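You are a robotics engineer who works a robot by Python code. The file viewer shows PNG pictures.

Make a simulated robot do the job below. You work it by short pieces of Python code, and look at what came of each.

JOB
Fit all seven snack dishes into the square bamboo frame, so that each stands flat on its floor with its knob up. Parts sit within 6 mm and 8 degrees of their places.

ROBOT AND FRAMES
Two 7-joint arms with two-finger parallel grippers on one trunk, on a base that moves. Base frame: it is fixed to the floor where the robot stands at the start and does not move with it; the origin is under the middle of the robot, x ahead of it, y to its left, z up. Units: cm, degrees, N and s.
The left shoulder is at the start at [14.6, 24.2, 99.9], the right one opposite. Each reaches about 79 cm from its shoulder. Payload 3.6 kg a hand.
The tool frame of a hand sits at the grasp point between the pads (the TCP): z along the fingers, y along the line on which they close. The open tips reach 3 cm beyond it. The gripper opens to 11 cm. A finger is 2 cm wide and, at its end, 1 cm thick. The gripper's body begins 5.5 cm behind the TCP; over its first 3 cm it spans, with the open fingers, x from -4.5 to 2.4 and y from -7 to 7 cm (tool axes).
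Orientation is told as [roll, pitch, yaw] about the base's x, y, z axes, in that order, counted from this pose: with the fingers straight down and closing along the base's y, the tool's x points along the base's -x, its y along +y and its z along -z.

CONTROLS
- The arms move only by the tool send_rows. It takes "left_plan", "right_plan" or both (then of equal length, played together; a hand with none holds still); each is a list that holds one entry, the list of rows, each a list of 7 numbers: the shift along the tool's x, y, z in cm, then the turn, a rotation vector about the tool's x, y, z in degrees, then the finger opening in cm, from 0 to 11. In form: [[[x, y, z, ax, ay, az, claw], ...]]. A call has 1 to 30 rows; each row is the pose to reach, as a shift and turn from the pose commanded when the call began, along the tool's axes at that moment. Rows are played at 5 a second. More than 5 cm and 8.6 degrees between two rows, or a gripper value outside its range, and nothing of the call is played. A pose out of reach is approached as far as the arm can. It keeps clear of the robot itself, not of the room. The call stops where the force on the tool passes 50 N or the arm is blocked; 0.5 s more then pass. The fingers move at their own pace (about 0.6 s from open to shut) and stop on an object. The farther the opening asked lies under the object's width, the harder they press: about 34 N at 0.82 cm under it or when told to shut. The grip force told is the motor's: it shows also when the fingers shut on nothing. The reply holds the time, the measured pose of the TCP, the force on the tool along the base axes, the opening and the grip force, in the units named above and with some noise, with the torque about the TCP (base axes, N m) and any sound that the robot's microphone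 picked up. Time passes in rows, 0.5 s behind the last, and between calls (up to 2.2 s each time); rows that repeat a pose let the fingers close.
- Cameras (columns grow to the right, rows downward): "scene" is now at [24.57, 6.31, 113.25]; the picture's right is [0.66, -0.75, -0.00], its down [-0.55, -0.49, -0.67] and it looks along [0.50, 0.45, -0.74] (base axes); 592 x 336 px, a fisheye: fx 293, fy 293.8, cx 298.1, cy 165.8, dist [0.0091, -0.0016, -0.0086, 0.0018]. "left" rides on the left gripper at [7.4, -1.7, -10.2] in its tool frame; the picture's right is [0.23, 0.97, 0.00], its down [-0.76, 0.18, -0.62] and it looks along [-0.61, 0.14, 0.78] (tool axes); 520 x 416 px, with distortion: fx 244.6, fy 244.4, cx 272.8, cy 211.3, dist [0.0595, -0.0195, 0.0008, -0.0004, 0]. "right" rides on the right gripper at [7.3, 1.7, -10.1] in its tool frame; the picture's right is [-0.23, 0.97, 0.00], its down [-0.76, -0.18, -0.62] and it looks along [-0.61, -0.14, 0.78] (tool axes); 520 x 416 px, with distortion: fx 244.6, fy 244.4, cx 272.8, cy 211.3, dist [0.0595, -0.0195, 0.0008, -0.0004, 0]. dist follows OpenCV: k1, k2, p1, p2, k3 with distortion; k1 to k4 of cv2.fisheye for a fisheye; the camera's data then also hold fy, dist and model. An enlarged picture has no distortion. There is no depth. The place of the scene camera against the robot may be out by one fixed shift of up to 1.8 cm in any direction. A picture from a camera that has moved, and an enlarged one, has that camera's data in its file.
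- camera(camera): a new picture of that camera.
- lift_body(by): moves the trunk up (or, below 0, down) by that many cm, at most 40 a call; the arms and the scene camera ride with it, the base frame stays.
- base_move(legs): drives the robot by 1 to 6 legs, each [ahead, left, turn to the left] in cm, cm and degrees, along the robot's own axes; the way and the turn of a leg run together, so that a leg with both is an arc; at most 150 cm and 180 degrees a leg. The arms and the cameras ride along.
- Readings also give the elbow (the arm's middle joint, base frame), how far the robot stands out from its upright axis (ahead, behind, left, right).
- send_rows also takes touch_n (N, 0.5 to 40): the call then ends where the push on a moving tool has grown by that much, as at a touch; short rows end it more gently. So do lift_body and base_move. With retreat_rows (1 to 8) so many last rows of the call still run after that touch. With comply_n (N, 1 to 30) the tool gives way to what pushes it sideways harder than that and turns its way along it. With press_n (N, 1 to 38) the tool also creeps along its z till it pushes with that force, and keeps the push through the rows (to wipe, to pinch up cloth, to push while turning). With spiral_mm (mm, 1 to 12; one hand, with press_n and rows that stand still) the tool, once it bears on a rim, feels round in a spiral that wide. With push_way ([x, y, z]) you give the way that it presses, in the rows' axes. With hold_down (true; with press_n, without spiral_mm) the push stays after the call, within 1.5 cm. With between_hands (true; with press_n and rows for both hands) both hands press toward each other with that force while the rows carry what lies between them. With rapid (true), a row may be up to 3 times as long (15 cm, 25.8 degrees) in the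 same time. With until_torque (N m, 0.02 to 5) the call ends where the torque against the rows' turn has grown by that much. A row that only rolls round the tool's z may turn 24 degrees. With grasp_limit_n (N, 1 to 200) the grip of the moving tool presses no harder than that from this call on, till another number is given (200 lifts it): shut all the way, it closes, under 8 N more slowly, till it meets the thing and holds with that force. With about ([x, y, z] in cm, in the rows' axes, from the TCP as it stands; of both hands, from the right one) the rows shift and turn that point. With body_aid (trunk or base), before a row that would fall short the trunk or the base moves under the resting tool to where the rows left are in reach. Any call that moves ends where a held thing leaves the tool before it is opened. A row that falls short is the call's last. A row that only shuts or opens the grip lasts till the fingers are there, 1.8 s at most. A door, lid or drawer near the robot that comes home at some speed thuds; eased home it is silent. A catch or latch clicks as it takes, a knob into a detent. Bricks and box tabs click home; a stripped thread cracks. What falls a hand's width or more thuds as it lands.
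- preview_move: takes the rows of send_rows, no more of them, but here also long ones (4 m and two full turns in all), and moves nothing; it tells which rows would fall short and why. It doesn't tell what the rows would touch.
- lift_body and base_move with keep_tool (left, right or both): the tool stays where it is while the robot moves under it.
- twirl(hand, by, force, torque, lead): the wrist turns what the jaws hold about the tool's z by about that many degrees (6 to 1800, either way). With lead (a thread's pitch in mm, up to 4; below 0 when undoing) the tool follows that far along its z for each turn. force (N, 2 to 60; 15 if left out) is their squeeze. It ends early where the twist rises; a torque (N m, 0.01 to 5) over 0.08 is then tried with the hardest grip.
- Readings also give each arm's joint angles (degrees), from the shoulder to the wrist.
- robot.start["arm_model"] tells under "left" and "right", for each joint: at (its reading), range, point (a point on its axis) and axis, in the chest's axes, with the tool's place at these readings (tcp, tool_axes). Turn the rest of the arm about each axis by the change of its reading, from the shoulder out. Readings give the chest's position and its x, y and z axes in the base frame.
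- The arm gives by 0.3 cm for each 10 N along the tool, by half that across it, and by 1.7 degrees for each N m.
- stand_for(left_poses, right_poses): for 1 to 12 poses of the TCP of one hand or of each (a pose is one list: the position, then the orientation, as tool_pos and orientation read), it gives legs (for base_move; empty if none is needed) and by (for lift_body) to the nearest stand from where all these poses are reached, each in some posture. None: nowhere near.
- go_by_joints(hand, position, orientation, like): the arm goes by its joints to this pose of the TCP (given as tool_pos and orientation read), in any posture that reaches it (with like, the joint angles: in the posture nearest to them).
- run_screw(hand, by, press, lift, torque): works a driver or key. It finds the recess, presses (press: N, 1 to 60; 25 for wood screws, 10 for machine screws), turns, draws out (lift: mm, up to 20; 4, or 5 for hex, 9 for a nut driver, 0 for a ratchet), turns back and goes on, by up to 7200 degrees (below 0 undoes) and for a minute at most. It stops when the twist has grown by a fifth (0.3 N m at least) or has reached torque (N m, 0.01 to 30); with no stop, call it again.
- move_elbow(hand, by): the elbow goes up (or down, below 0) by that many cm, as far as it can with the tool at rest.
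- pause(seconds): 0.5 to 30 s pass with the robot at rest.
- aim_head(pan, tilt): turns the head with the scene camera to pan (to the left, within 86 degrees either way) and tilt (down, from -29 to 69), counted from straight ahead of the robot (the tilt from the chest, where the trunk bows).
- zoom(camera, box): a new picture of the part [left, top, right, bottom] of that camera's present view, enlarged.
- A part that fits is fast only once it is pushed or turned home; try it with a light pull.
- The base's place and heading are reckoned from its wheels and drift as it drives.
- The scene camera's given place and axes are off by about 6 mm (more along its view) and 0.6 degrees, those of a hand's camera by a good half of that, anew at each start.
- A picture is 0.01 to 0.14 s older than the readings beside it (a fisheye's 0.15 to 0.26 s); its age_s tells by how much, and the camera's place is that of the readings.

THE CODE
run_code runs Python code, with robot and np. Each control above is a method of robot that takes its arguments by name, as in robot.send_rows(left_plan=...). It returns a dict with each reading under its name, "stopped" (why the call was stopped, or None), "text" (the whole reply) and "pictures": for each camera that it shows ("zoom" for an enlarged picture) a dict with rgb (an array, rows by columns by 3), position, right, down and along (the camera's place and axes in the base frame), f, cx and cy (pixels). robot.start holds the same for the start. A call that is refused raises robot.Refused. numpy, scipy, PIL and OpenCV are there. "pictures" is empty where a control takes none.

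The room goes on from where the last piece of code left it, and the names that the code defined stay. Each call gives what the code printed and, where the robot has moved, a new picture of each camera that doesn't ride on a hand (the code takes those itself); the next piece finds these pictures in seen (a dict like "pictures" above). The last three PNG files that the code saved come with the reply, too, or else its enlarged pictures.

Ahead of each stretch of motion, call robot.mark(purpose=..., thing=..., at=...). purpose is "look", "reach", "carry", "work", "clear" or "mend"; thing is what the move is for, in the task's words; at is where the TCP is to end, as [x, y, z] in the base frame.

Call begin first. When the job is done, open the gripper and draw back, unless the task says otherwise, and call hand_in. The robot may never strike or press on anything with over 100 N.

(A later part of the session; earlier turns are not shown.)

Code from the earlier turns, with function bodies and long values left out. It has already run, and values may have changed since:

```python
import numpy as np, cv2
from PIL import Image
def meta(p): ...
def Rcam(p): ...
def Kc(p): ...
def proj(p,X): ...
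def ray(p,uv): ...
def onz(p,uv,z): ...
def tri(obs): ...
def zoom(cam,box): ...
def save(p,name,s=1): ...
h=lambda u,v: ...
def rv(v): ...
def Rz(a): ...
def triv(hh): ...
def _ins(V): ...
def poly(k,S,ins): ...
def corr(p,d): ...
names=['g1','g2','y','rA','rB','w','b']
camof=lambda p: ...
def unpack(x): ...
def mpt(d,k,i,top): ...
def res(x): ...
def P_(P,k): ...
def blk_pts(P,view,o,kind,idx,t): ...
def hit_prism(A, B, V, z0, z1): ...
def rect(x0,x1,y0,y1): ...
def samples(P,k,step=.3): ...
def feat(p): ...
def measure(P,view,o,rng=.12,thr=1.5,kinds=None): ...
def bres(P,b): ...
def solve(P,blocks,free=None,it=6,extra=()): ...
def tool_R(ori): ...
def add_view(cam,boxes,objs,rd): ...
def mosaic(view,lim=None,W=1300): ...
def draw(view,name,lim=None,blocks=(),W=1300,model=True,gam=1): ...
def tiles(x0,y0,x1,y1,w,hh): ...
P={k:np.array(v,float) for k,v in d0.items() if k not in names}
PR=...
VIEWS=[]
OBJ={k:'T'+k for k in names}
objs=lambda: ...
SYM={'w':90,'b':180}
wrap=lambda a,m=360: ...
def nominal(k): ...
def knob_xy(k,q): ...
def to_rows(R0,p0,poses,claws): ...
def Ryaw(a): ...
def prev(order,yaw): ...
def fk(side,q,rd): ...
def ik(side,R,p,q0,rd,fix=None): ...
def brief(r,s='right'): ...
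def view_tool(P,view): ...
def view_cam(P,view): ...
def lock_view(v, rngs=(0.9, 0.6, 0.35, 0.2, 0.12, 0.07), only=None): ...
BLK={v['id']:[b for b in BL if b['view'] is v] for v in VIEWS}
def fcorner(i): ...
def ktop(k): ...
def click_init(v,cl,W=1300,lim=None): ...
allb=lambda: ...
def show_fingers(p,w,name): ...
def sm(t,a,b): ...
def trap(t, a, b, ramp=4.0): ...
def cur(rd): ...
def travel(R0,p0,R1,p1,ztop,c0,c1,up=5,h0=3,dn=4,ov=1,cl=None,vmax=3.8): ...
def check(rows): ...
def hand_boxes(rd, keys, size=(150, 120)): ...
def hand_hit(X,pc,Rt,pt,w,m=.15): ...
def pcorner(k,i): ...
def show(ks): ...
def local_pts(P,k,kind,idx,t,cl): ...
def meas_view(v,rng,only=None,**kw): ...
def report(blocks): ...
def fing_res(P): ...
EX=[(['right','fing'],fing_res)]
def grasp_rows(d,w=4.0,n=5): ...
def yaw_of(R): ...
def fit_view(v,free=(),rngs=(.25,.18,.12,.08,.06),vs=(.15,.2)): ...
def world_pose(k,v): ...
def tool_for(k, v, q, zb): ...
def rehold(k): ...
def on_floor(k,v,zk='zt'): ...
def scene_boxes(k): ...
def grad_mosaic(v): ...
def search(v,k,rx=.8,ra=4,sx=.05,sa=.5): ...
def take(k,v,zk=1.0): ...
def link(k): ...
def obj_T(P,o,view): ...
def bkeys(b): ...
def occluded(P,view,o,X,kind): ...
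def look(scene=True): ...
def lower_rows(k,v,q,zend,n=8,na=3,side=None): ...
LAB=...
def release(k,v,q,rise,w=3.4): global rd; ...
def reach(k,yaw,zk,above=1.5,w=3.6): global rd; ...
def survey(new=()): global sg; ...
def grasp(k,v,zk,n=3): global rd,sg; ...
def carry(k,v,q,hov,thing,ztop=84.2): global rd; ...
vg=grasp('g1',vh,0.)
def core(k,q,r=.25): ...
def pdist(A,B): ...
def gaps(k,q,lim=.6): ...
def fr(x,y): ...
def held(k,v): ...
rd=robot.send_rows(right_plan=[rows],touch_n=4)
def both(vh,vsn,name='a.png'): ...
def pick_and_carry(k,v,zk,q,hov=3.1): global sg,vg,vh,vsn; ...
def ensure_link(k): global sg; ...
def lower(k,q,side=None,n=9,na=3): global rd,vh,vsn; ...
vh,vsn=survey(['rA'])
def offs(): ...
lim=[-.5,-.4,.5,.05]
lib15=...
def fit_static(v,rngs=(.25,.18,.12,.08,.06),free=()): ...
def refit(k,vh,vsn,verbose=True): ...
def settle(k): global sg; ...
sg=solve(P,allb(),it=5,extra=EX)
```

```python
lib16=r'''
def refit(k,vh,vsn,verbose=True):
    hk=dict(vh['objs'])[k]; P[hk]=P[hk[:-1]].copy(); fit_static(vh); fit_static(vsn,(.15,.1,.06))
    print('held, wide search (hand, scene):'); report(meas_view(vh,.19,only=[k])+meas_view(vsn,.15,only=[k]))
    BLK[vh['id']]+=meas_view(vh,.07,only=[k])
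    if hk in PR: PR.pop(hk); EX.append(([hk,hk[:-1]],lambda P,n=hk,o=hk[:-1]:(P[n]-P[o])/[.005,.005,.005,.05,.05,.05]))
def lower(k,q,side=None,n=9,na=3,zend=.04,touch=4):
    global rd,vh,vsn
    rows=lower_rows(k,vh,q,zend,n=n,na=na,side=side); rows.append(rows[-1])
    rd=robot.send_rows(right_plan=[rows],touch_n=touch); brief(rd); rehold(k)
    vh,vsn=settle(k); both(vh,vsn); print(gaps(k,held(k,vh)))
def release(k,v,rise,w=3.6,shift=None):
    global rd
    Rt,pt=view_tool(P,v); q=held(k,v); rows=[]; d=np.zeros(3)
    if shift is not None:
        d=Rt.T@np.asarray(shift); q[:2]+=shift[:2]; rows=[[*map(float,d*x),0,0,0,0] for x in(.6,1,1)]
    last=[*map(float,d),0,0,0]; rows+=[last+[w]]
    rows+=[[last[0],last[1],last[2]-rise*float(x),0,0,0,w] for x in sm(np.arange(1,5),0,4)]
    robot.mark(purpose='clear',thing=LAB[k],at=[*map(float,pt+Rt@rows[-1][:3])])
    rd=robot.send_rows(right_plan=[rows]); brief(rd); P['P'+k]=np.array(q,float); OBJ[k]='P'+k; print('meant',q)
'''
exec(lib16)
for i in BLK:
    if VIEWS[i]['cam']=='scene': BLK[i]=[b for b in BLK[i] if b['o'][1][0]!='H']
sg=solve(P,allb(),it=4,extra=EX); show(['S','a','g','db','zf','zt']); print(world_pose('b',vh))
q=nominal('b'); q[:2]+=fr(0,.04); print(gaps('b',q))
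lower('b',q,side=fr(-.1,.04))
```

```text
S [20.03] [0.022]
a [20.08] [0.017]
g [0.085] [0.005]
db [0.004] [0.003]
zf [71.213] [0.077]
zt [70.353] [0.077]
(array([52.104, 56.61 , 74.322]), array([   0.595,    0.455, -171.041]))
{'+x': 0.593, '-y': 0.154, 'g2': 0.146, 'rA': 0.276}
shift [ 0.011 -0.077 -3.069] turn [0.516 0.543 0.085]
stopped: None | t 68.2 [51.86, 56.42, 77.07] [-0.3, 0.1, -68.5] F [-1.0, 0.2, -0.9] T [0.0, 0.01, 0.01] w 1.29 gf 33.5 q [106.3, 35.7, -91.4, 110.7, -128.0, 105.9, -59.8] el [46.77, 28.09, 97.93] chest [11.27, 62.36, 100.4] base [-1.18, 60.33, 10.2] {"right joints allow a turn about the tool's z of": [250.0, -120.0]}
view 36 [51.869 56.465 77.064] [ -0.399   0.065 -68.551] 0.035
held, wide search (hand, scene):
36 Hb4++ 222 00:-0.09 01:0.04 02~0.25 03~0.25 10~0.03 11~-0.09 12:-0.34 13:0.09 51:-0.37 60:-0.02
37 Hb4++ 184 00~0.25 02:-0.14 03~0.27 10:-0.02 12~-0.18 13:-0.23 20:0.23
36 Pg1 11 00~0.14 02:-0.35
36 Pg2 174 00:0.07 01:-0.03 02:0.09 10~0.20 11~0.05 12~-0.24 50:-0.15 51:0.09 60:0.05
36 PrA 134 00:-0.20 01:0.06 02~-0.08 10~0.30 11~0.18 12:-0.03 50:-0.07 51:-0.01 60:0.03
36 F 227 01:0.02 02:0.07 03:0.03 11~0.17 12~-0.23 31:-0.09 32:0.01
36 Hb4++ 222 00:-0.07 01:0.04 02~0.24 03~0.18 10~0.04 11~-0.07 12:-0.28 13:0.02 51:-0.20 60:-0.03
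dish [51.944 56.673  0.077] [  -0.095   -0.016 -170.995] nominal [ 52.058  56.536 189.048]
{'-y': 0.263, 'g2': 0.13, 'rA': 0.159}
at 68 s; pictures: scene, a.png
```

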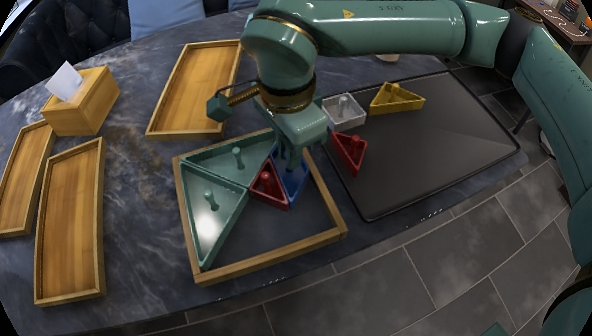

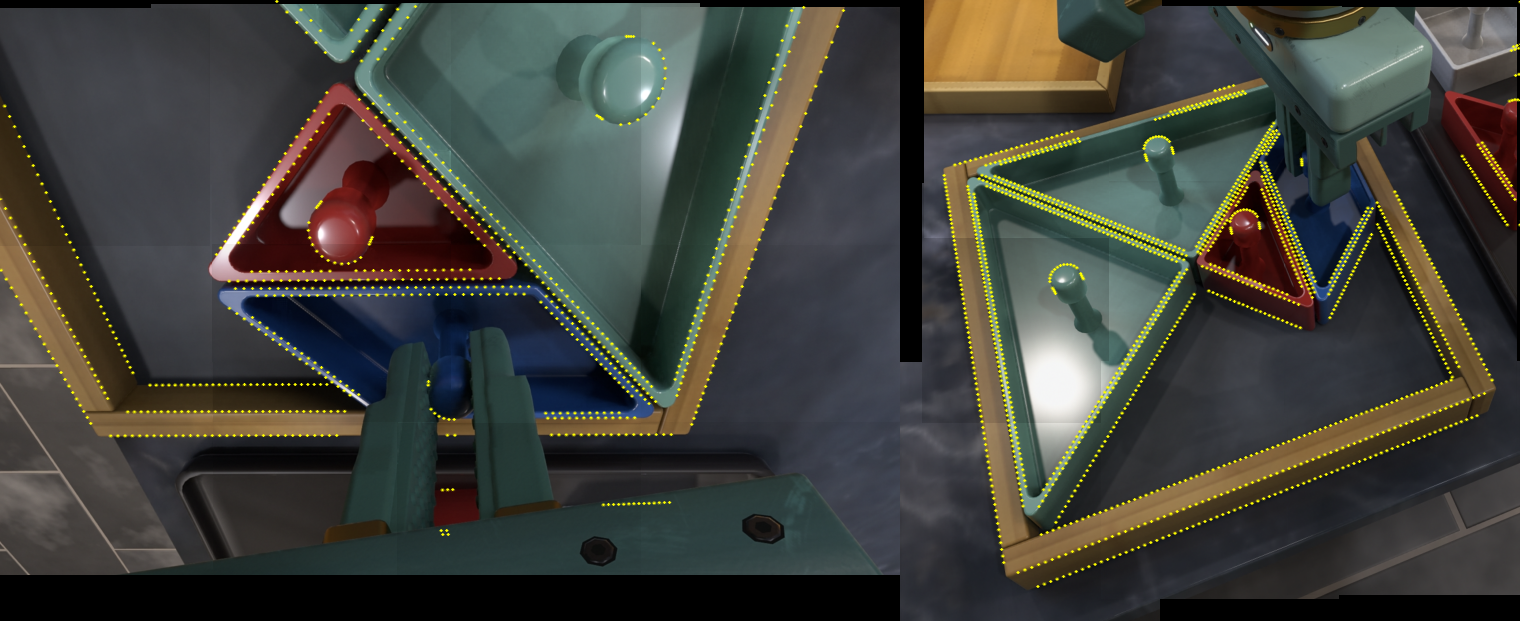

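```python
release('b',vh,3.7,shift=np.r_[fr(.14,0),-.04])
if rd['stopped'] is None:
    reach('rB',-155,.85)
vh,vsn=survey(['b']); both(vh,vsn); Rt,pt=view_tool(P,vh); print('knob in tool',Rt.T@(ktop('rB')-pt),yaw_of(Rt)); offs()
```

```text
stopped: None | t 70.4 [52.18, 56.55, 80.75] [-0.2, 0.1, -68.2] F [0.4, 0.7, 0.2] T [0.03, 0.0, -0.02] w 3.56 gf 0.0 q [110.8, 35.7, -90.1, 110.7, -124.9, 109.3, -62.0] el [46.75, 28.17, 99.7] chest [11.27, 62.37, 100.4] base [-1.18, 60.33, 10.2] {"right joints allow a turn about the tool's z of": [260.0, -120.0]}
meant [  52.082   56.695 -170.995]
(17, np.float64(1.5), np.float64(7.82))
stopped: None | t 74.2 [53.2, 45.32, 77.44] [-0.1, 0.0, -154.9] F [-0.8, -0.4, -0.2] T [0.0, 0.01, 0.01] w 3.56 gf 0.2 q [97.5, 54.8, -80.0, 116.6, -134.1, 112.9, 9.0] el [41.04, 18.75, 95.41] chest [11.27, 62.36, 100.4] base [-1.18, 60.33, 10.2] {"right joints allow a turn about the tool's z of": [180.0, -190.0]}
view 38 [53.336 45.403 77.405] [  -0.16    -0.16  -154.949] 0.022
38 Pg2 93 00~-0.04 01~0.25 10:0.02 11:-0.29 21:-0.39
38 Ty 56 00~0.09 01~-0.42 10:-0.03 11:-0.24 20:-0.06 21:0.04
38 PrA 99 00:0.25 01~0.02 02:-0.03 10~0.02 11:-0.25 12~-0.14 50:0.12 51:-0.08 60:0.03
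38 TrB 121 00~-0.03 01:-0.14 02:-0.13 10:0.05 11~0.05 12~0.24 20:-0.04 50:0.05 51:-0.03 60:-0.03
38 Tw 79 01:-0.04 02:-0.04 03:-0.01 11~-0.14 12~-0.22 13~-0.25 51:-0.07
38 Pb 159 00:-0.70 01~-0.39 02:1.54 03:0.13 10~-0.19 11:-0.00 13~0.28 50:-0.66 60:0.03
38 F 307 01:-0.03 02~-0.10 11~-0.18 12:0.31 13:0.21 22:0.22 31:-0.23 33:-0.19
39 Pg1 339 00:-0.05 01:0.01 02~0.06 10~0.27 11~0.36 12:0.20 22:-0.04 50:-0.06 51:0.00 60:0.00
39 Pg2 297 00~0.10 01:0.03 02~0.11 10:-0.09 11~-0.09 12:0.12 50:0.06 51:-0.07 60:0.05
39 PrA 152 00~-0.31 01:-0.20 02:0.06 10:0.05 11~0.11 12~0.09 20:0.00 50:0.01 51:0.05 60:0.08
39 Pb 221 00~0.03 01:0.11 02:-0.03 03~0.34 10:0.39 11~0.14 12~-0.18 13:0.12 20:0.12 50:0.04 51:-0.10 60:-0.00
39 F 450 00:-0.03 01~-0.45 02:-0.06 03:0.03 11:0.10 12~-0.06 21:-0.08 32:0.02
g1 off (frame axes) [-0.039  0.014] 0.07
g2 off (frame axes) [-0.012 -0.006] 0.08
rA off (frame axes) [-0.118  0.146] 0.05
b off (frame axes) [-0.008  0.086] -0.03
knob in tool [-0.04   0.041  2.094] [  -0.191   -0.325 -154.952]
g1 off (frame axes) [-0.039  0.014] 0.07 {'+y': 0.09, 'g2': 0.215, 'rA': 0.339}
g2 off (frame axes) [-0.012 -0.006] 0.08 {'+x': 0.115, 'g1': 0.215, 'rA': 0.146, 'b': 0.118}
rA off (frame axes) [-0.118  0.146] 0.05 {'g1': 0.339, 'g2': 0.146, 'b': 0.236}
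b off (frame axes) [-0.008  0.086] -0.03 {'-y': 0.199, 'g2': 0.118, 'rA': 0.236}
at 74 s; pictures: scene, a.png
```

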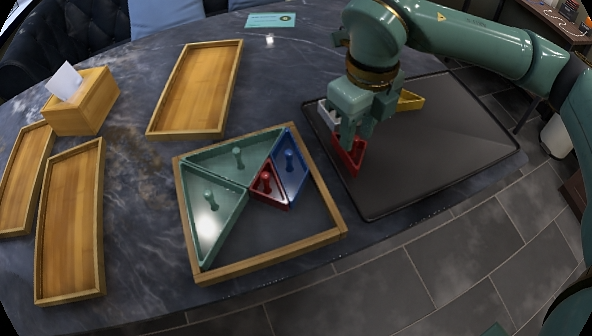

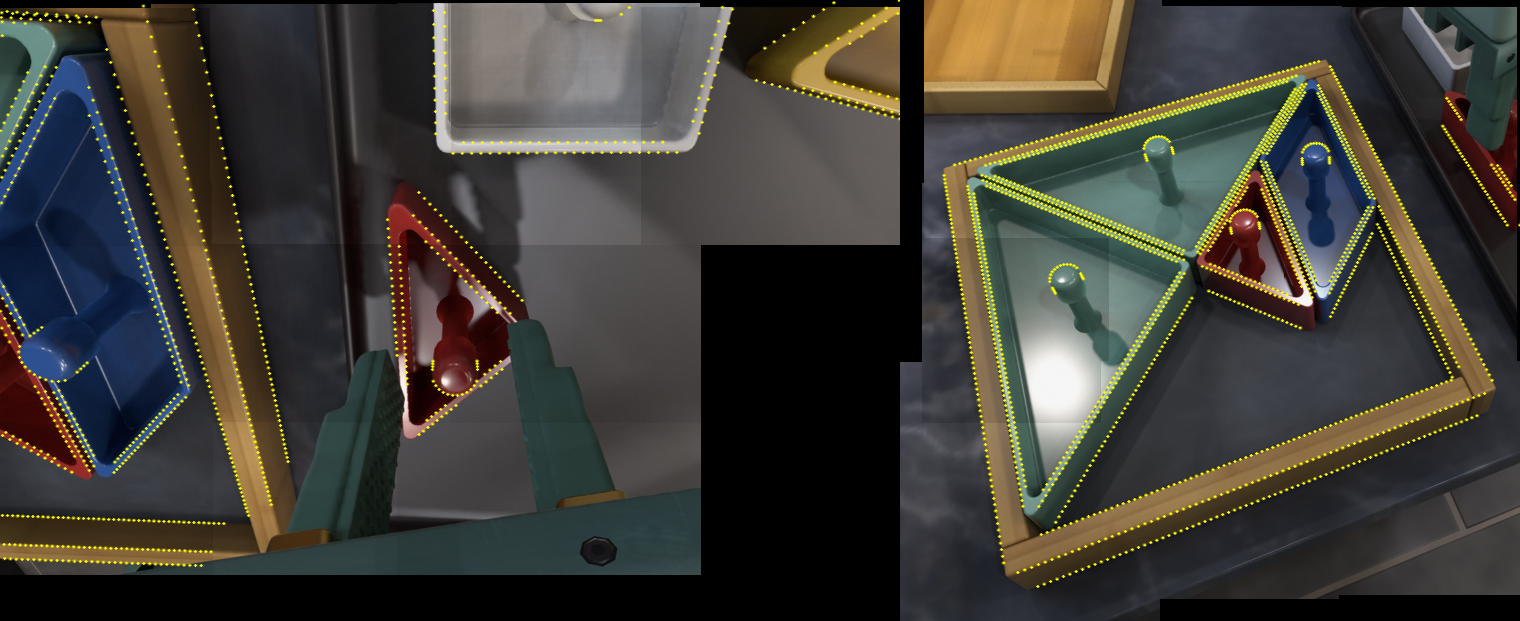

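```python
def survey(new=()):
    global sg
    vh,vsn=look(); fit_static(vsn,(.2,.15,.1,.06),free=['P'+k for k in new]); fit_static(vh)
    sg=solve(P,allb(),it=3,extra=EX); report(BLK[vh['id']]+[b for b in BLK[vsn['id']] if b['o'][1][0]!='T']); offs()
    return vh,vsn
fit_static(vsn,(.15,.1,.06),free=['Pb']); fit_static(vh); sg=solve(P,allb(),it=3,extra=EX); report([b for b in BLK[vh['id']]+BLK[vsn['id']] if b['o'][0]=='b']); offs()
qt=nominal('rB'); qt[:2]+=fr(-.03,.15); qe=qt.copy(); qe[:2]+=fr(.17,-.42); print(gaps('rB',qt),gaps('rB',qe))
pick_and_carry('rB',vh,.85,qe)
```

```text
38 Pb 188 00:0.06 01~0.03 02:-0.03 03:0.16 10~-0.26 11:-0.09 12~0.07 13~-0.06 50:0.03 51:-0.07 60:-0.02
39 Pb 221 00~-0.03 01:0.09 02:0.05 03~0.34 10:0.34 11~0.13 12~-0.08 13:0.15 20:0.05 50:0.07 51:-0.05 60:0.07
g1 off (frame axes) [-0.04   0.013] 0.07 {'+y': 0.094, 'g2': 0.217, 'rA': 0.342}
g2 off (frame axes) [-0.014 -0.007] 0.08 {'+x': 0.119, 'g1': 0.217, 'rA': 0.148, 'b': 0.134}
rA off (frame axes) [-0.12   0.145] 0.04 {'g1': 0.342, 'g2': 0.148, 'b': 0.237}
b off (frame axes) [-0.025  0.083] -0.07 {'-y': 0.192, 'g2': 0.134, 'rA': 0.237}
{'-x': 0.088, '+y': 0.452, 'g1': 0.071} {'-x': 0.258, 'g1': 0.248}
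stopped: None | t 75.8 [53.31, 45.22, 76.32] [0.1, 0.3, -154.8] F [-0.1, 0.0, -0.1] T [-0.03, 0.01, -0.01] w 1.28 gf 33.9 q [95.9, 54.9, -80.4, 116.8, -135.3, 111.3, 9.9] el [41.22, 18.99, 95.07] chest [11.27, 62.36, 100.4] base [-1.18, 60.33, 10.2] {"right joints allow a turn about the tool's z of": [180.0, -190.0]}
view 40 [53.389 45.275 76.078] [   0.071    0.236 -154.866] 0.021
40 Pg2 55 00~-0.09 01~0.21 10:0.03 11:-0.32 21:0.06
40 Ty 45 00~0.11 01~-0.41 10:-0.01 11:-0.23 20:-0.05 21:0.06
40 PrA 62 00:0.27 01~-0.05 10~0.02 11:-0.29 50:0.09
40 HrB5 105 00~-0.02 01:-0.14 10:0.05 11~0.25 20:-0.01 60:-0.01
40 Tw 76 01:-0.01 02:-0.03 03:-0.05 11~-0.34 12~-0.19 13~-0.27 51:-0.05
40 Pb 187 00:-0.03 01~0.06 02:-0.06 03:0.15 10~-0.28 11:-0.09 12~0.04 13~-0.09 50:0.01 51:-0.09 60:0.00
40 F 264 01:-0.02 02~-0.14 11~-0.23 12:0.26 22:0.19 31:-0.19
in hand [ 0.084 -0.033  0.904 76.769  0.827 -1.332] dish [53.22  45.638 -0.006] [ -1.099  -1.218 -78.131] before [ 53.264  45.685 -78.437]
grip needs a look
at 76 s; pictures: scene, a.png
```

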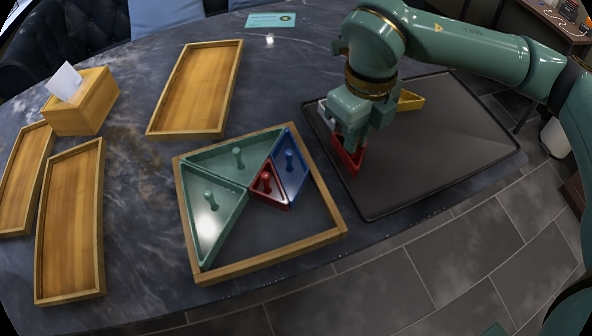

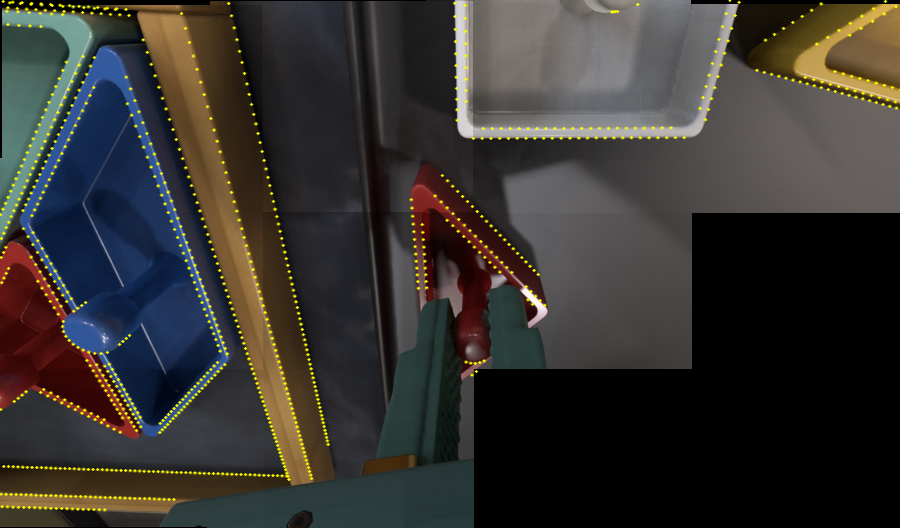

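```python
EX.append(on_floor('rB',vg)); sg=solve(P,allb(),it=3,extra=EX); bb=[b for b in BLK[vg['id']] if b['o'][0]=='rB']; report(bb); show([OBJ['rB']]); print(world_pose('rB',vg))
r_=bres(P,bb[0])/bb[0]['w']*bb[0]['dep']*10
if np.median(abs(r_))<.25:
    carry('rB',vg,qe,3.1,LAB['rB'],ztop=83.65)
    if rd['stopped'] is None:
        vh,vsn=settle('rB'); both(vh,vsn); print(gaps('rB',held('rB',vh)))
```

```text
40 HrB5 105 00~-0.08 01:-0.34 10:-0.00 11~0.13 20:-0.01 60:-0.07
HrB5 [ 0.049 -0.009  0.913 76.287 -0.101 -0.036] [0.023 0.012 0.073 0.188 0.07  0.076]
(array([53.283, 45.72 , 70.346]), array([ -0.008,  -0.001, -78.621]))
(22, np.float64(2.29), np.float64(7.9)) [39.99  66.974 80.191] [  0.101   0.036 -67.247]
stopped: None | t 80.5 [40.05, 66.83, 80.26] [0.5, 0.1, -67.2] F [-0.4, 0.0, -1.4] T [0.04, -0.01, -0.05] w 1.28 gf 34.4 q [108.7, 14.7, -89.4, 118.2, -127.9, 110.8, -35.2] el [48.68, 39.22, 98.97] chest [11.23, 62.38, 100.61] base [-1.18, 60.33, 10.2] {"right joints allow a turn about the tool's z of": [230.0, -150.0]}
view 41 [39.946 66.982 80.248] [  0.401  -0.076 -67.255] 0.052
held, wide search (hand, scene):
41 HrB5+ 109 00~0.09 01:-0.21 10:0.00 11~0.18 20:0.02 60:-0.63
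41 Pg1 278 00:0.02 01~0.18 02:0.10 10~0.13 11:0.11 12~0.22 50:-0.36 51:0.34 60:-0.08
41 Pg2 190 00:0.05 01:-0.05 02~-0.18 10~-0.01 11~-0.12 12:0.05 50:-0.01 51:0.49 60:0.06
41 PrA 85 00~0.01 01:0.17 02~0.02 10:-0.23 11~0.02 12:-0.10 20:-0.01 50:0.01 51:0.04
41 F 227 00~0.24 01:-0.06 03:-0.02 10:0.04 20:0.07
41 HrB5+ 109 00~-0.11 01:-0.19 10:0.01 11~0.20 20:0.01 60:0.07
dish [39.625 66.97   3.136] [-0.099 -0.313  9.096] nominal [ 39.382  67.192 369.046]
{'-x': 0.32, 'g1': 0.194}
at 81 s; pictures: scene, a.png
```

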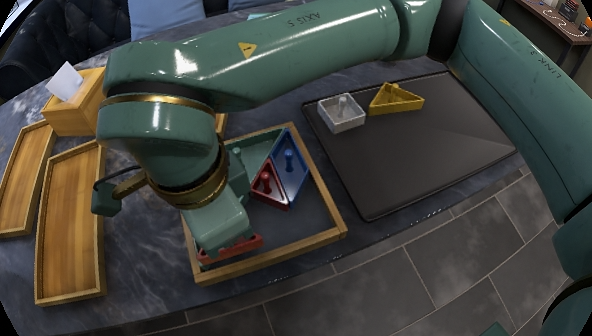

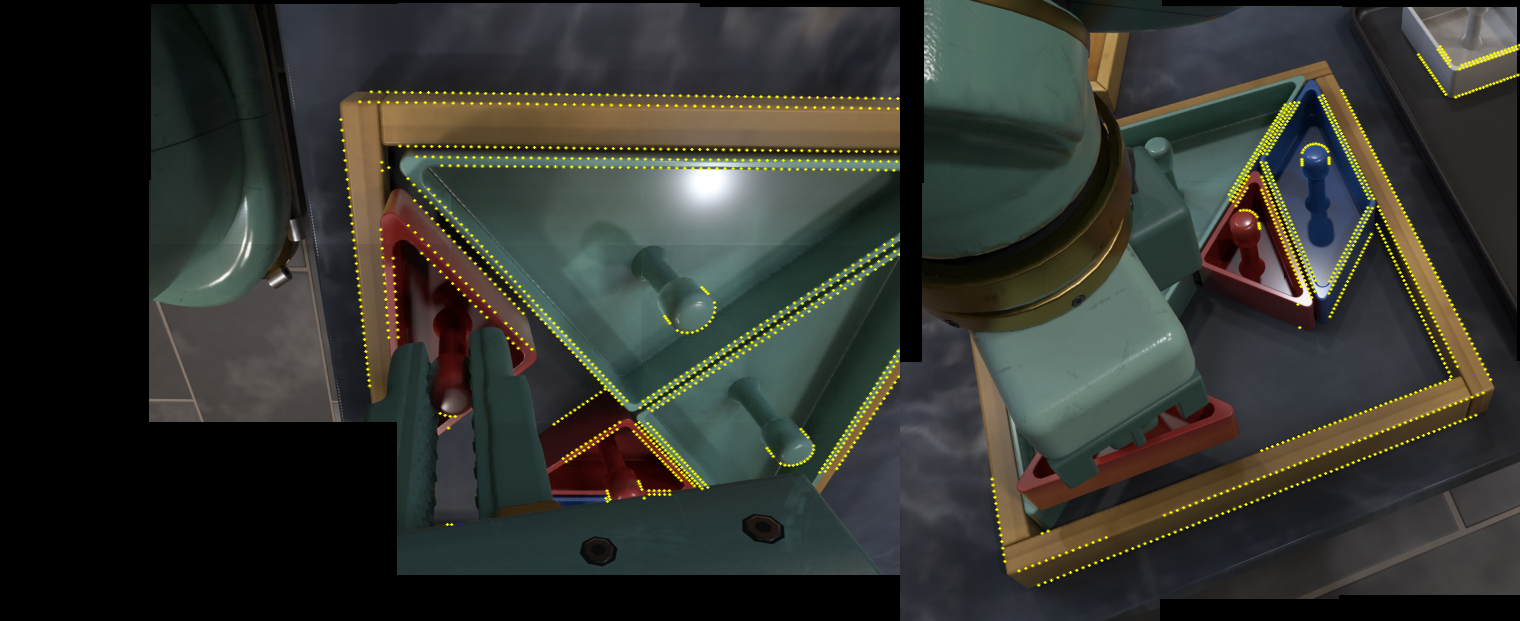

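```python
qt=nominal('rB'); qt[:2]+=fr(0,.15); print(gaps('rB',qt))
lower('rB',qt,side=held('rB',vh)[:2]+fr(0,-.06)-qt[:2])
```

```text
{'-x': 0.119, '+y': 0.456, 'g1': 0.047}
shift [-0.233  0.366 -3.098] turn [ 0.048  0.324 -0.05 ]
stopped: None | t 82.7 [39.66, 67.4, 77.35] [-0.2, 0.2, -67.3] F [0.3, -0.1, -0.6] T [-0.01, 0.01, -0.01] w 1.28 gf 34.4 q [105.4, 14.0, -92.3, 117.1, -130.6, 107.9, -33.9] el [48.51, 39.49, 97.15] chest [11.23, 62.39, 100.61] base [-1.18, 60.33, 10.2] {"right joints allow a turn about the tool's z of": [230.0, -150.0]}
view 43 [39.915 67.543 77.056] [ -0.081   0.208 -67.36 ] 0.047
held, wide search (hand, scene):
43 HrB5++ 75 00~0.69 01:-0.11 10:-0.03 11~0.22 60:-0.14
43 Pg1 227 00:0.01 01~0.26 02:0.01 10~0.05 11:-0.14 12~0.07 50:0.03 51:-0.02 60:-0.01
43 Pg2 61 02~-0.14 12:0.01
43 PrA 9 00~0.04 20:0.05
43 F 167 00~0.17 01:-0.03 10:-0.03 20:-0.03
43 HrB5++ 75 00~-0.13 01:-0.09 10:-0.05 11~0.22 60:-0.13
dish [39.363 67.391  0.026] [0.132 0.198 8.979] nominal [ 39.391  67.207 369.024]
{'-x': 0.117, '+y': 0.42, 'g1': 0.018}
at 83 s; pictures: scene, a.png
```

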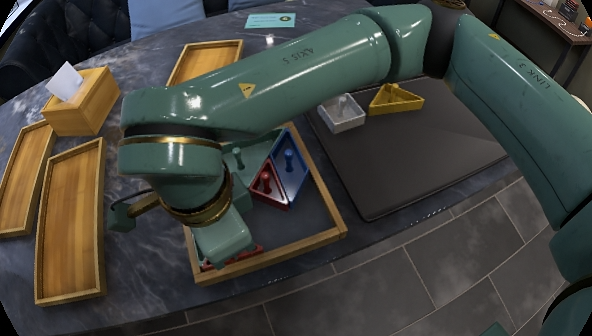

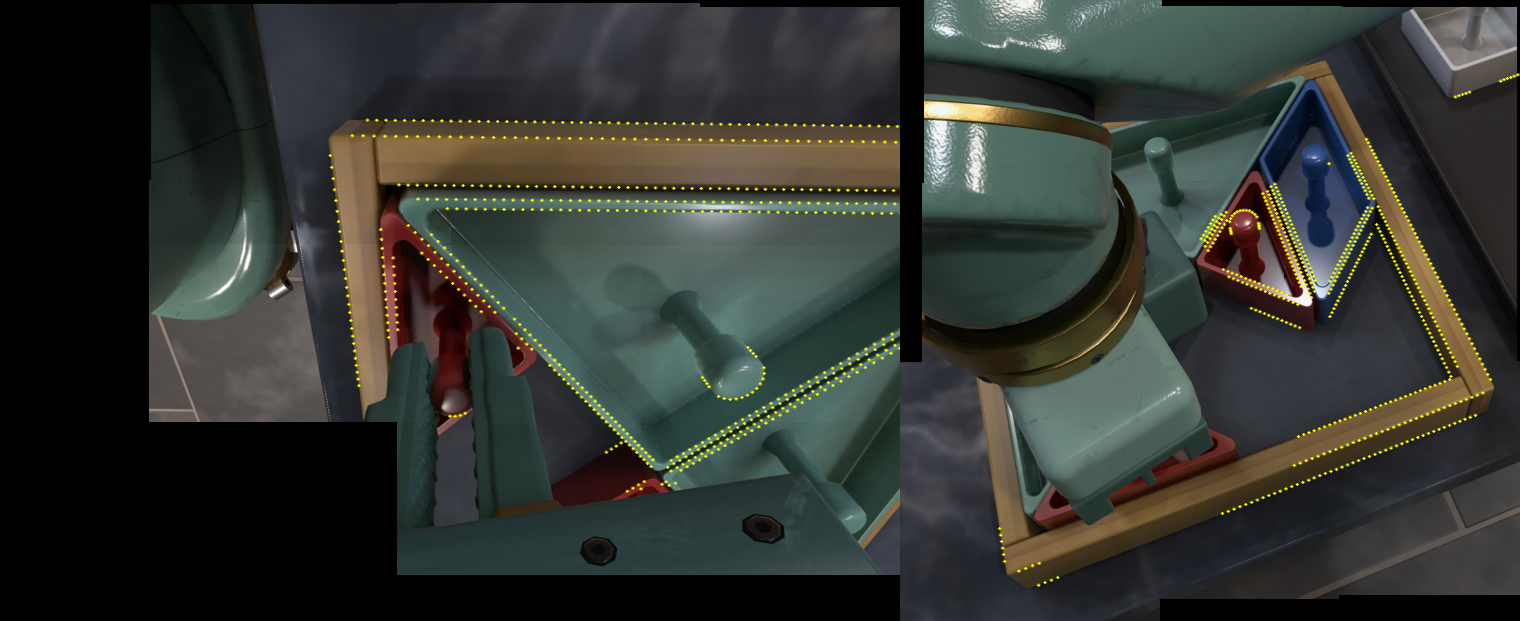

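```python
release('rB',vh,3.7)
if rd['stopped'] is None:
    reach('w',-110,.85)
vh,vsn=survey(['rB']); both(vh,vsn); Rt,pt=view_tool(P,vh); print('knob in tool',Rt.T@(ktop('w')-pt),yaw_of(Rt)); print(gaps('w',nominal('w')))
```

```text
stopped: None | t 84.3 [39.63, 67.21, 80.89] [-0.2, 0.4, -67.3] F [0.5, -0.5, 0.7] T [0.01, 0.01, 0.01] w 3.57 gf 0.0 q [109.5, 14.1, -88.9, 117.7, -126.4, 110.7, -35.0] el [48.64, 39.6, 99.41] chest [11.22, 62.39, 100.61] base [-1.18, 60.33, 10.2] {"right joints allow a turn about the tool's z of": [230.0, -150.0]}
meant [39.363 67.391  8.979]
(15, np.float64(3.59), np.float64(4.7))
stopped: None | t 87.8 [62.83, 44.37, 77.65] [0.4, -0.1, -110.3] F [0.3, 0.0, 0.3] T [0.01, 0.02, 0.05] w 3.57 gf 0.0 q [107.7, 47.2, -91.1, 92.5, -125.9, 105.0, -47.3] el [43.98, 22.6, 98.63] chest [11.28, 62.38, 100.5] base [-1.18, 60.33, 10.2] {"right joints allow a turn about the tool's z of": [240.0, -130.0]}
view 45 [62.842 44.449 77.639] [   0.411   -0.323 -110.342] 0.031
45 Pg2 19 00:0.15 10~-0.11
45 Ty 28 00~0.05 10:-0.06 20:-0.01
45 Tw 179 00~0.17 01~0.17 02:0.04 03:-0.05 10:0.19 11:-0.12 12~0.05 13~0.21 20:-0.01 21:0.03 50:-0.23 51:0.03 60:-0.00
45 Pb 77 01~-0.01 02~0.26 11:-0.09 12:0.29
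45 F 193 02~0.41 03~-0.45 12:0.24 13:0.17 22:0.01 23:0.06
46 Pg1 317 00:-0.03 01:0.07 02~-0.08 10~0.26 11~0.46 12:0.13 22:-0.14 50:0.00 51:0.07 60:0.02
46 Pg2 297 00~0.15 01:-0.02 02~0.09 10:-0.04 11~-0.13 12:0.14 50:0.04 51:-0.12 60:0.01
46 PrA 152 00~-0.29 01:-0.11 02:0.00 10:0.06 11~0.16 12~0.02 20:-0.00 50:-0.11 51:0.05 60:0.02
46 PrB 133 00:-0.09 01~-0.06 02:-0.08 10~0.05 11:0.05 12~0.28 50:0.03 51:-0.04 60:0.01
46 Pb 221 00~-0.06 01:0.05 02:0.02 03~0.36 10:0.33 11~0.12 12~-0.17 13:0.39 20:0.02 50:-0.02 51:-0.03 60:0.02
46 F 447 00:-0.12 01~-0.36 02:-0.02 03:0.00 11:0.15 12~-0.09 21:-0.05 32:0.03
g1 off (frame axes) [-0.048  0.012] 0.07 {'+y': 0.095, 'g2': 0.22, 'rA': 0.348, 'rB': 0.001}
g2 off (frame axes) [-0.024 -0.008] 0.08 {'+x': 0.13, 'g1': 0.22, 'rA': 0.151, 'b': 0.137}
rA off (frame axes) [-0.129  0.146] 0.02 {'g1': 0.348, 'g2': 0.151, 'b': 0.251}
rB off (frame axes) [-0.024  0.229] -0.14 {'-x': 0.084, '+y': 0.376, 'g1': 0.001}
b off (frame axes) [-0.032  0.081] -0.03 {'-y': 0.196, 'g2': 0.137, 'rA': 0.251}
knob in tool [-0.08  -0.049  2.388] [   0.425   -0.267 -110.353]
{'-x': 0.262, 'g1': 0.163, 'g2': 0.453, 'rA': -0.004, 'rB': 0.365, 'b': 0.598}
at 88 s; pictures: scene, a.png
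```

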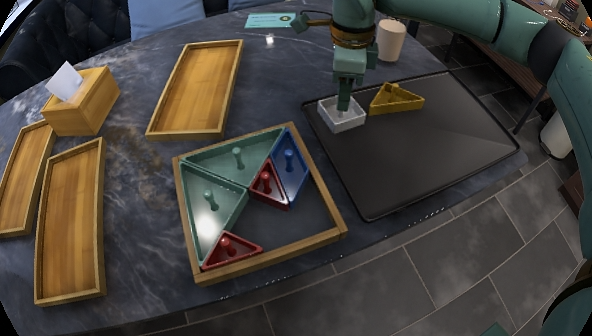

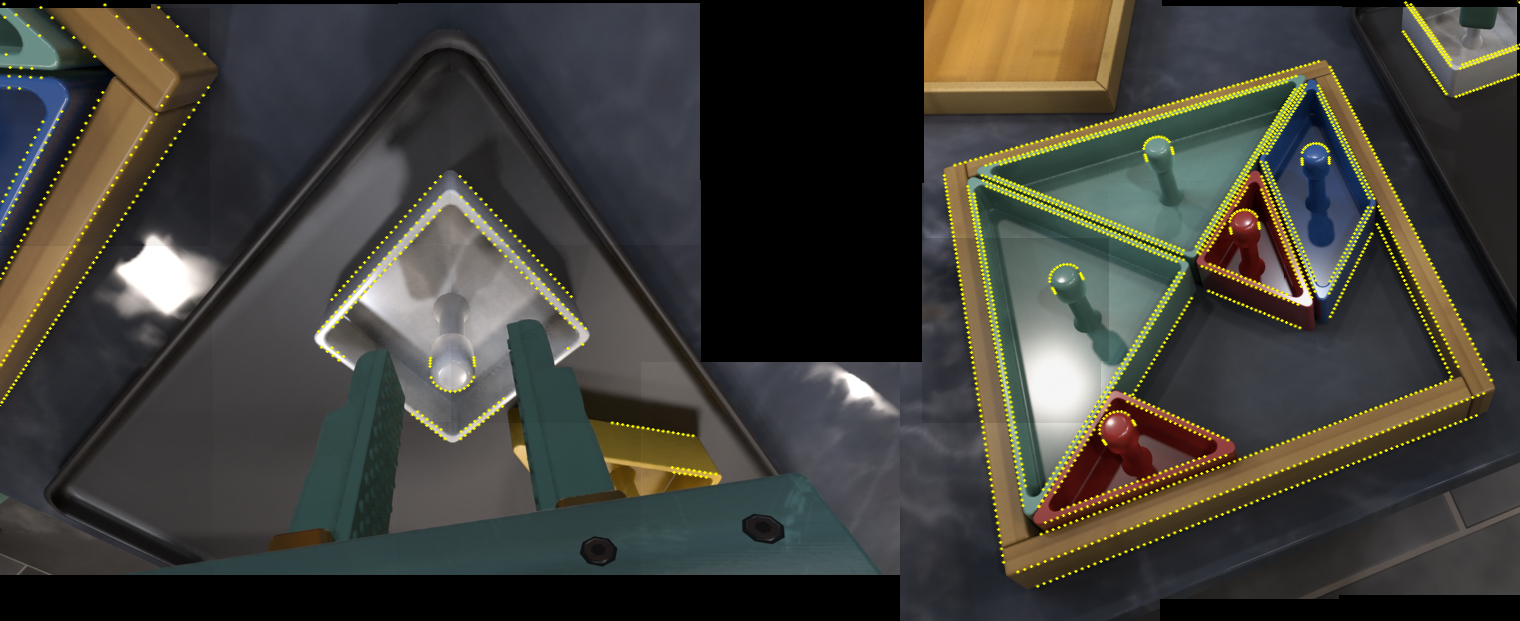

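```python
from scipy.optimize import minimize
def best_pose(k):
    q0=nominal(k)
    def f(d):
        q=q0+d*[1,1,10]; F=P[OBJ['F']]; A=core(k,q); L=(A-F[:2])@Rz(F[2])[:2,:2]; a=P['a'][0]/2-.25
        g=[a-L[:,0].max(),a+L[:,0].min(),a-L[:,1].max(),a+L[:,1].min()]+[pdist(A,core(j,P[OBJ[j]]))-.5 for j in names if j!=k and OBJ[j][0]=='P']
        return np.log(np.exp(-np.array(g)/.02).sum())
    s=minimize(f,np.zeros(3),method='Nelder-Mead',options=dict(initial_simplex=np.r_[np.zeros((1,3)),np.eye(3)*.05])); return q0+s.x*[1,1,10]
qe=best_pose('w'); qe[2]=P['Tw'][2]+wrap(qe[2]-P['Tw'][2],90); print(qe,gaps('w',qe))
pick_and_carry('w',vh,.85,qe)
```

```text
[43.344 62.885  9.047] {'-x': 0.152, 'g1': 0.159, 'g2': 0.572, 'rA': 0.157, 'rB': 0.204}
stopped: None | t 89.1 [62.76, 44.19, 76.22] [-0.2, 0.2, -110.4] F [-1.5, -0.3, -0.3] T [0.01, 0.0, -0.03] w 1.26 gf 34.3 q [105.7, 47.2, -90.9, 91.8, -125.6, 103.1, -47.1] el [43.54, 22.63, 97.79] chest [11.28, 62.38, 100.5] base [-1.18, 60.33, 10.2] {"right joints allow a turn about the tool's z of": [240.0, -130.0]}
view 47 [62.917 44.322 76.088] [  -0.23    -0.013 -110.237] 0.047
47 Pg2 10 00:0.05 10~-0.17
47 Ty 39 00~0.07 10:0.00 20:-0.01
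47 Hw6 221 00~0.09 01~0.27 02:-0.05 03:-0.03 10:0.14 11:-0.13 12~0.43 13~0.58 20:-0.02 21:0.00 60:0.00
47 Pb 60 01~-0.02 02~0.33 11:-0.20 12:0.03
47 F 172 02~0.46 03~-0.43 12:0.17 13:0.16 22:-0.01 23:0.01
in hand [ 0.062  0.006  0.865 77.39  -0.05   0.043] dish [62.899 44.389  0.008] [ -0.117   0.307 -32.925] before [ 62.867  44.328 -32.885]
(19, np.float64(3.32), np.float64(5.18)) [43.378 62.833 80.137] [ -0.181  -0.046 -68.425]
stopped: None | t 93.4 [43.1, 62.69, 80.31] [0.2, 0.1, -68.4] F [0.6, -0.1, -1.5] T [0.0, 0.01, 0.02] w 1.26 gf 33.4 q [109.5, 24.2, -90.0, 120.1, -126.6, 109.5, -40.9] el [48.33, 33.94, 99.27] chest [11.24, 62.35, 100.59] base [-1.18, 60.33, 10.2] {"right joints allow a turn about the tool's z of": [240.0, -140.0]}
view 48 [43.324 62.706 80.162] [  0.126  -0.041 -68.302] 0.028
held, wide search (hand, scene):
48 Hw6+ 222 00~0.15 01~0.14 02:-0.03 03:0.05 10:-0.04 11:0.06 12~-0.01 13~-0.04 20:-0.00 21:0.04 60:-0.03
49 Hw6+ 110 00:0.58 01~-0.17 10~0.63 11:-0.38 21:-0.42 22:-0.54
48 Pg1 150 00:0.02 02:0.10 10~0.34 12~0.13 50:0.04 51:0.17 60:-0.03
48 Pg2 255 00:0.01 01:-0.06 02~-0.18 10~-0.12 11~-0.08 12:0.15 50:-0.02 51:0.27 60:0.03
48 PrA 71 01:0.14 02~0.02 11~-0.00 12:-0.10 50:-0.03 51:-0.10 60:0.04
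48 PrB 130 00~0.56 01:-0.21 02:-0.23 10:-0.03 11~0.16 12~0.13 50:-0.04 51:0.04 60:0.07
48 Pb 69 02~0.22 03~0.01 11~-0.16 12:-0.26 13:-0.13 50:0.02 51:0.14
48 F 105 01:-0.04 03:-0.03 11~-0.12 31:-0.04
48 Hw6+ 222 00~0.14 01~0.11 02:-0.02 03:0.04 10:-0.05 11:-0.00 12~-0.01 13~-0.04 20:-0.02 21:0.02 60:-0.03
dish [43.295 62.846  3.171] [ 0.079 -0.337  9.15 ] nominal [ 43.474  62.783 189.03 ]
{'-x': 0.096, 'g1': 0.22, 'rA': 0.175, 'rB': 0.179} {'-x': 0.263, 'g1': 0.165, 'g2': 0.454, 'rA': -0.004, 'rB': 0.367}
at 93 s; pictures: scene, a.png
```

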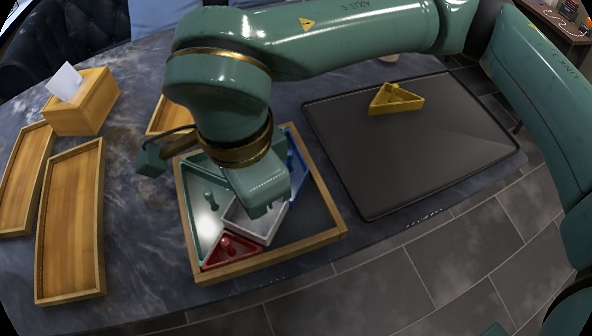

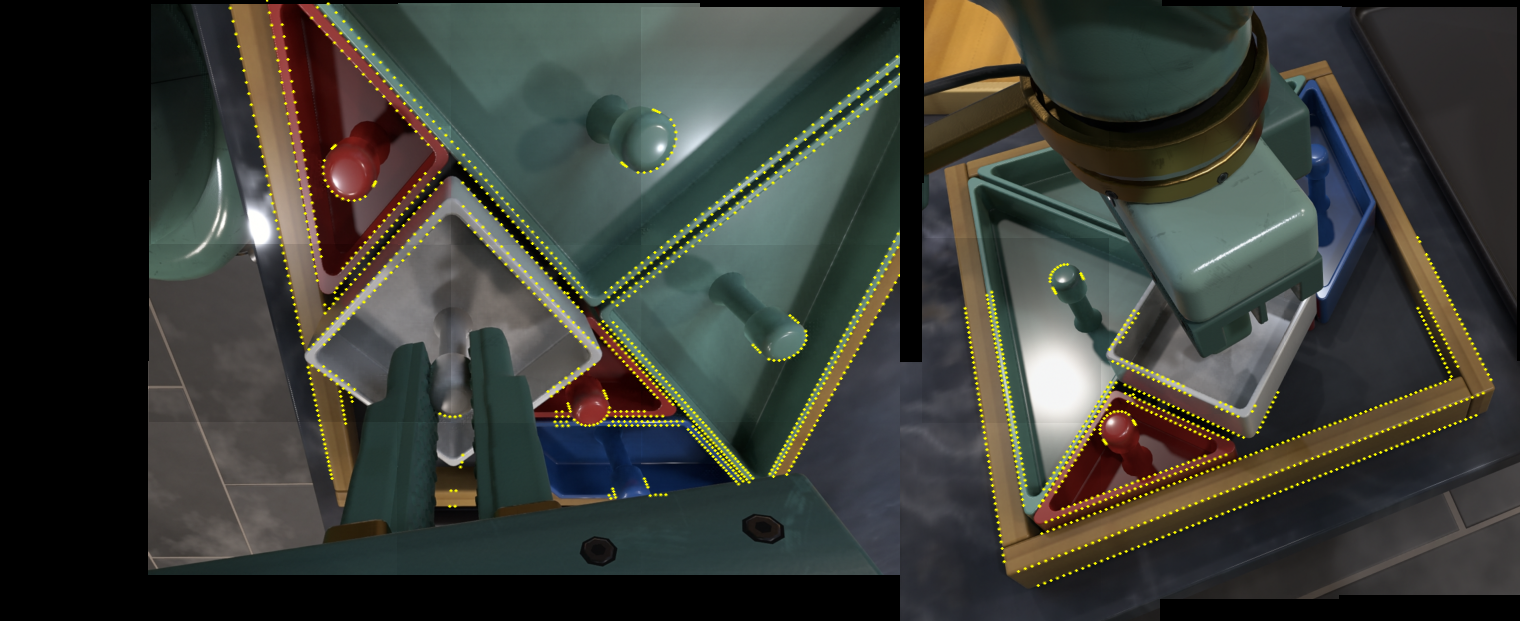

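```python
hq=held('w',vh); qt=np.r_[hq[:2]+fr(.14,.09),9.05]; print(gaps('w',qt))
lower('w',qt,side=fr(-.07,-.08))
```

```text
{'-x': 0.236, 'g1': 0.058, 'g2': 0.5, 'rA': 0.144, 'rB': 0.219}
shift [ 0.157  0.124 -3.131] turn [-0.131  0.321 -0.1  ]
stopped: None | t 95.5 [43.45, 62.73, 77.16] [-0.3, 0.3, -68.4] F [-0.1, 0.5, -0.3] T [-0.02, -0.04, -0.03] w 1.26 gf 34.4 q [106.2, 24.1, -92.6, 118.9, -129.2, 106.4, -40.3] el [48.2, 34.02, 97.54] chest [11.23, 62.35, 100.6] base [-1.18, 60.33, 10.2] {"right joints allow a turn about the tool's z of": [240.0, -140.0]}
view 50 [43.534 62.94  77.06 ] [ -0.22    0.133 -68.39 ] 0.03
held, wide search (hand, scene):
50 Hw6++ 156 00~0.08 01~0.10 02:0.02 03:0.03 10:-0.03 11:0.02 12~-0.01 13~-0.04 60:-0.47
51 Hw6++ 80 00:-0.23 01~0.13 10~-0.17 11:-0.05 22:0.29
50 Pg1 137 00:-0.00 02:0.12 10~0.27 12~0.13 50:0.09 51:0.39 60:-0.07
50 Pg2 162 00:0.02 01:-0.08 02~-0.30 10~-0.12 11~-0.08 12:0.08 50:0.03 51:-0.04 60:0.03
50 PrA 65 00~0.65 01:0.16 02~0.01 10:-0.17 11~-0.05 12:-0.08 50:-0.03 60:0.05
50 PrB 130 00~0.60 01:-0.21 02:-0.01 10:-0.02 11~0.25 12~0.09 50:0.02 51:-0.01 60:0.09
50 Pb 21 03~0.06 13:-0.17
50 F 97 01:-0.00 03:-0.01 11~-0.02 31:-0.09
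50 Hw6++ 156 00~0.05 01~0.09 02:0.03 03:0.03 10:0.07 11:0.01 12~-0.00 13~-0.03 60:-0.10
dish [43.472 62.936  0.038] [0.139 0.144 9.157] nominal [ 43.474  62.787 189.027]
{'-x': 0.283, 'g1': 0.046, 'g2': 0.449, 'rA': 0.081, 'rB': 0.271}
at 96 s; pictures: scene, a.png
```

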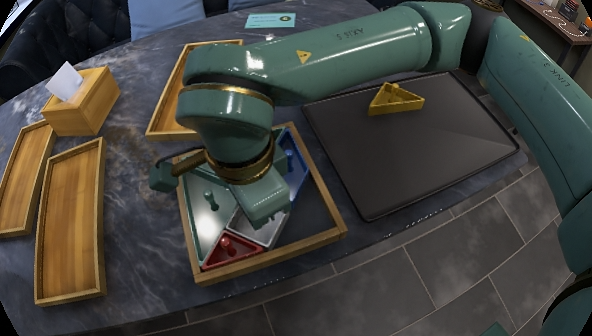

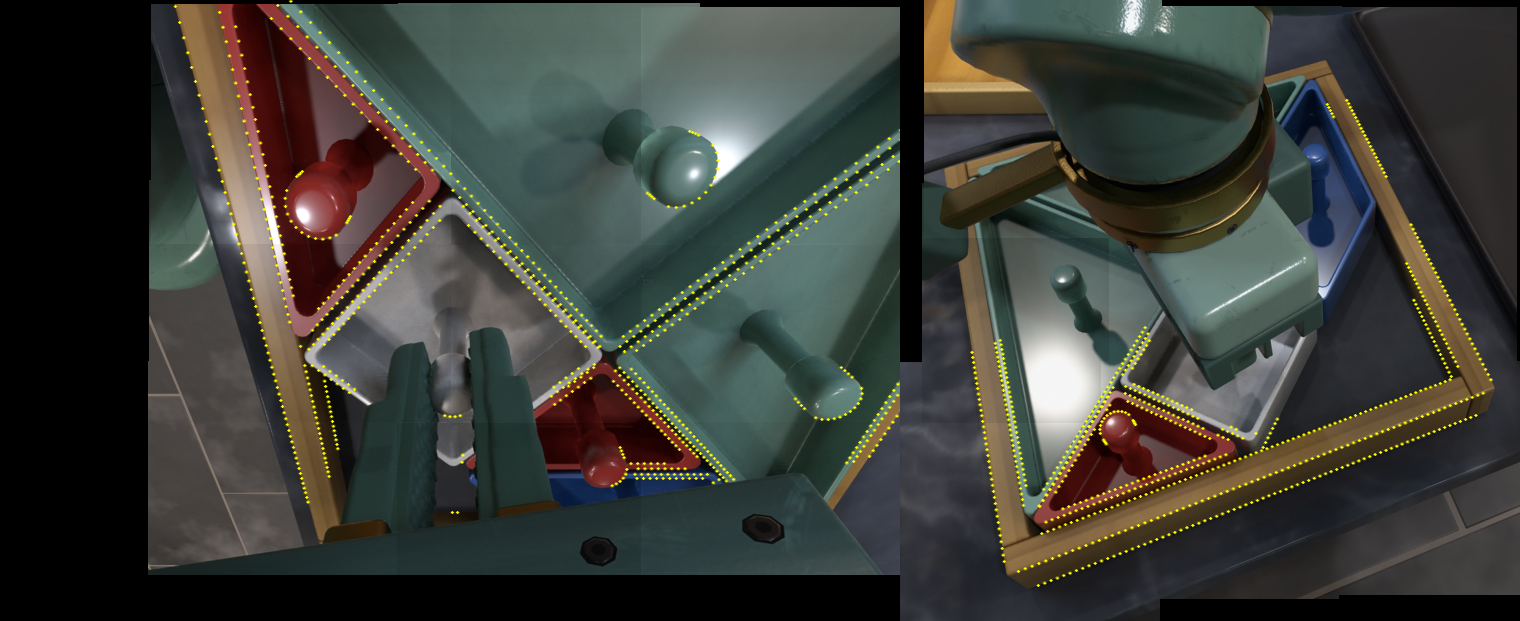

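```python
release('w',vh,3.7)
if rd['stopped'] is None:
    reach('y',-55,.85)
vh,vsn=survey(['w']); both(vh,vsn); Rt,pt=view_tool(P,vh); print('knob in tool',Rt.T@(ktop('y')-pt),yaw_of(Rt)); qe=best_pose('y'); print(qe,nominal('y'),gaps('y',qe))
```

```text
stopped: None | t 97.1 [43.31, 62.87, 80.81] [-0.2, 0.4, -68.4] F [0.5, -0.3, 0.6] T [-0.02, 0.01, -0.03] w 3.56 gf 0.0 q [109.4, 24.1, -88.9, 119.3, -126.2, 110.5, -42.2] el [48.32, 34.41, 99.31] chest [11.23, 62.35, 100.61] base [-1.18, 60.33, 10.2] {"right joints allow a turn about the tool's z of": [240.0, -140.0]}
meant [43.472 62.936  9.157]
(16, np.float64(3.71), np.float64(1.33))
stopped: None | t 100.8 [65.02, 32.41, 77.55] [-0.1, -0.1, -54.9] F [1.0, 0.0, -0.6] T [0.01, 0.03, -0.01] w 3.56 gf 0.0 q [113.8, 58.1, -100.3, 84.8, -118.2, 99.2, -119.1] el [40.54, 17.39, 100.18] chest [11.23, 62.33, 100.61] base [-1.18, 60.33, 10.2] {"right joints allow a turn about the tool's z of": [310.0, -50.0]}
view 52 [65.087 32.227 77.594] [ -0.119  -0.236 -54.994] 0.024
52 Ty 134 00~0.07 02:-0.02 10:-0.09 11:0.00 12~-0.03 20:-0.01 50:-0.07 51:0.19 60:0.03
53 Pg1 297 00:-0.02 01:0.05 02~-0.11 10~0.27 11~0.43 12:0.14 50:-0.02 51:0.05 60:0.04
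53 Pg2 297 00~0.12 01:-0.01 02~0.08 10:-0.05 11~-0.12 12:0.12 50:0.03 51:-0.11 60:0.02
53 PrA 133 00~-0.39 01:-0.16 02:0.02 10:0.04 11~0.14 12~0.06 50:-0.05 51:-0.00 60:0.04
53 PrB 133 00:-0.08 01~-0.07 02:-0.01 10~0.07 11:0.07 12~0.25 50:0.07 51:-0.06 60:0.02
53 Pw 200 00:0.04 01~0.10 02~0.16 03:0.01 10~0.04 11:-0.03 12:-0.12 13~-0.14 22:-0.05 50:-0.23 51:-0.02 60:-0.10
53 Pb 221 00~-0.08 01:0.01 02:0.03 03~0.27 10:0.33 11~0.11 12~-0.16 13:-0.12 20:0.01 50:0.03 51:-0.03 60:-0.01
53 F 449 00:-0.08 01~-0.36 02:-0.03 03:0.01 11:0.13 12~-0.08 21:-0.05 32:0.02
g1 off (frame axes) [-0.049  0.014] 0.05 {'+y': 0.097, 'g2': 0.219, 'rA': 0.353, 'rB': 0.012, 'w': 0.071}
g2 off (frame axes) [-0.028 -0.007] 0.08 {'+x': 0.134, 'g1': 0.219, 'rA': 0.153, 'b': 0.138}
rA off (frame axes) [-0.131  0.146] 0.01 {'g1': 0.353, 'g2': 0.153, 'w': 0.077, 'b': 0.254}
rB off (frame axes) [-0.022  0.228] -0.06 {'-x': 0.093, '+y': 0.38, 'g1': 0.012, 'w': 0.288}
w off (frame axes) [0.013 0.125] 0.01 {'-x': 0.276, 'g1': 0.071, 'rA': 0.077, 'rB': 0.288}
b off (frame axes) [-0.033  0.082] -0.03 {'-y': 0.198, 'g2': 0.138, 'rA': 0.254}
knob in tool [ 0.128 -0.12   2.368] [ -0.083  -0.264 -54.941]
[ 42.913  55.985 234.019] [ 42.873  55.93  234.019] {'-x': 0.167, '-y': 0.167, 'w': 0.223, 'b': 0.161}
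at 101 s; pictures: scene, a.png
```

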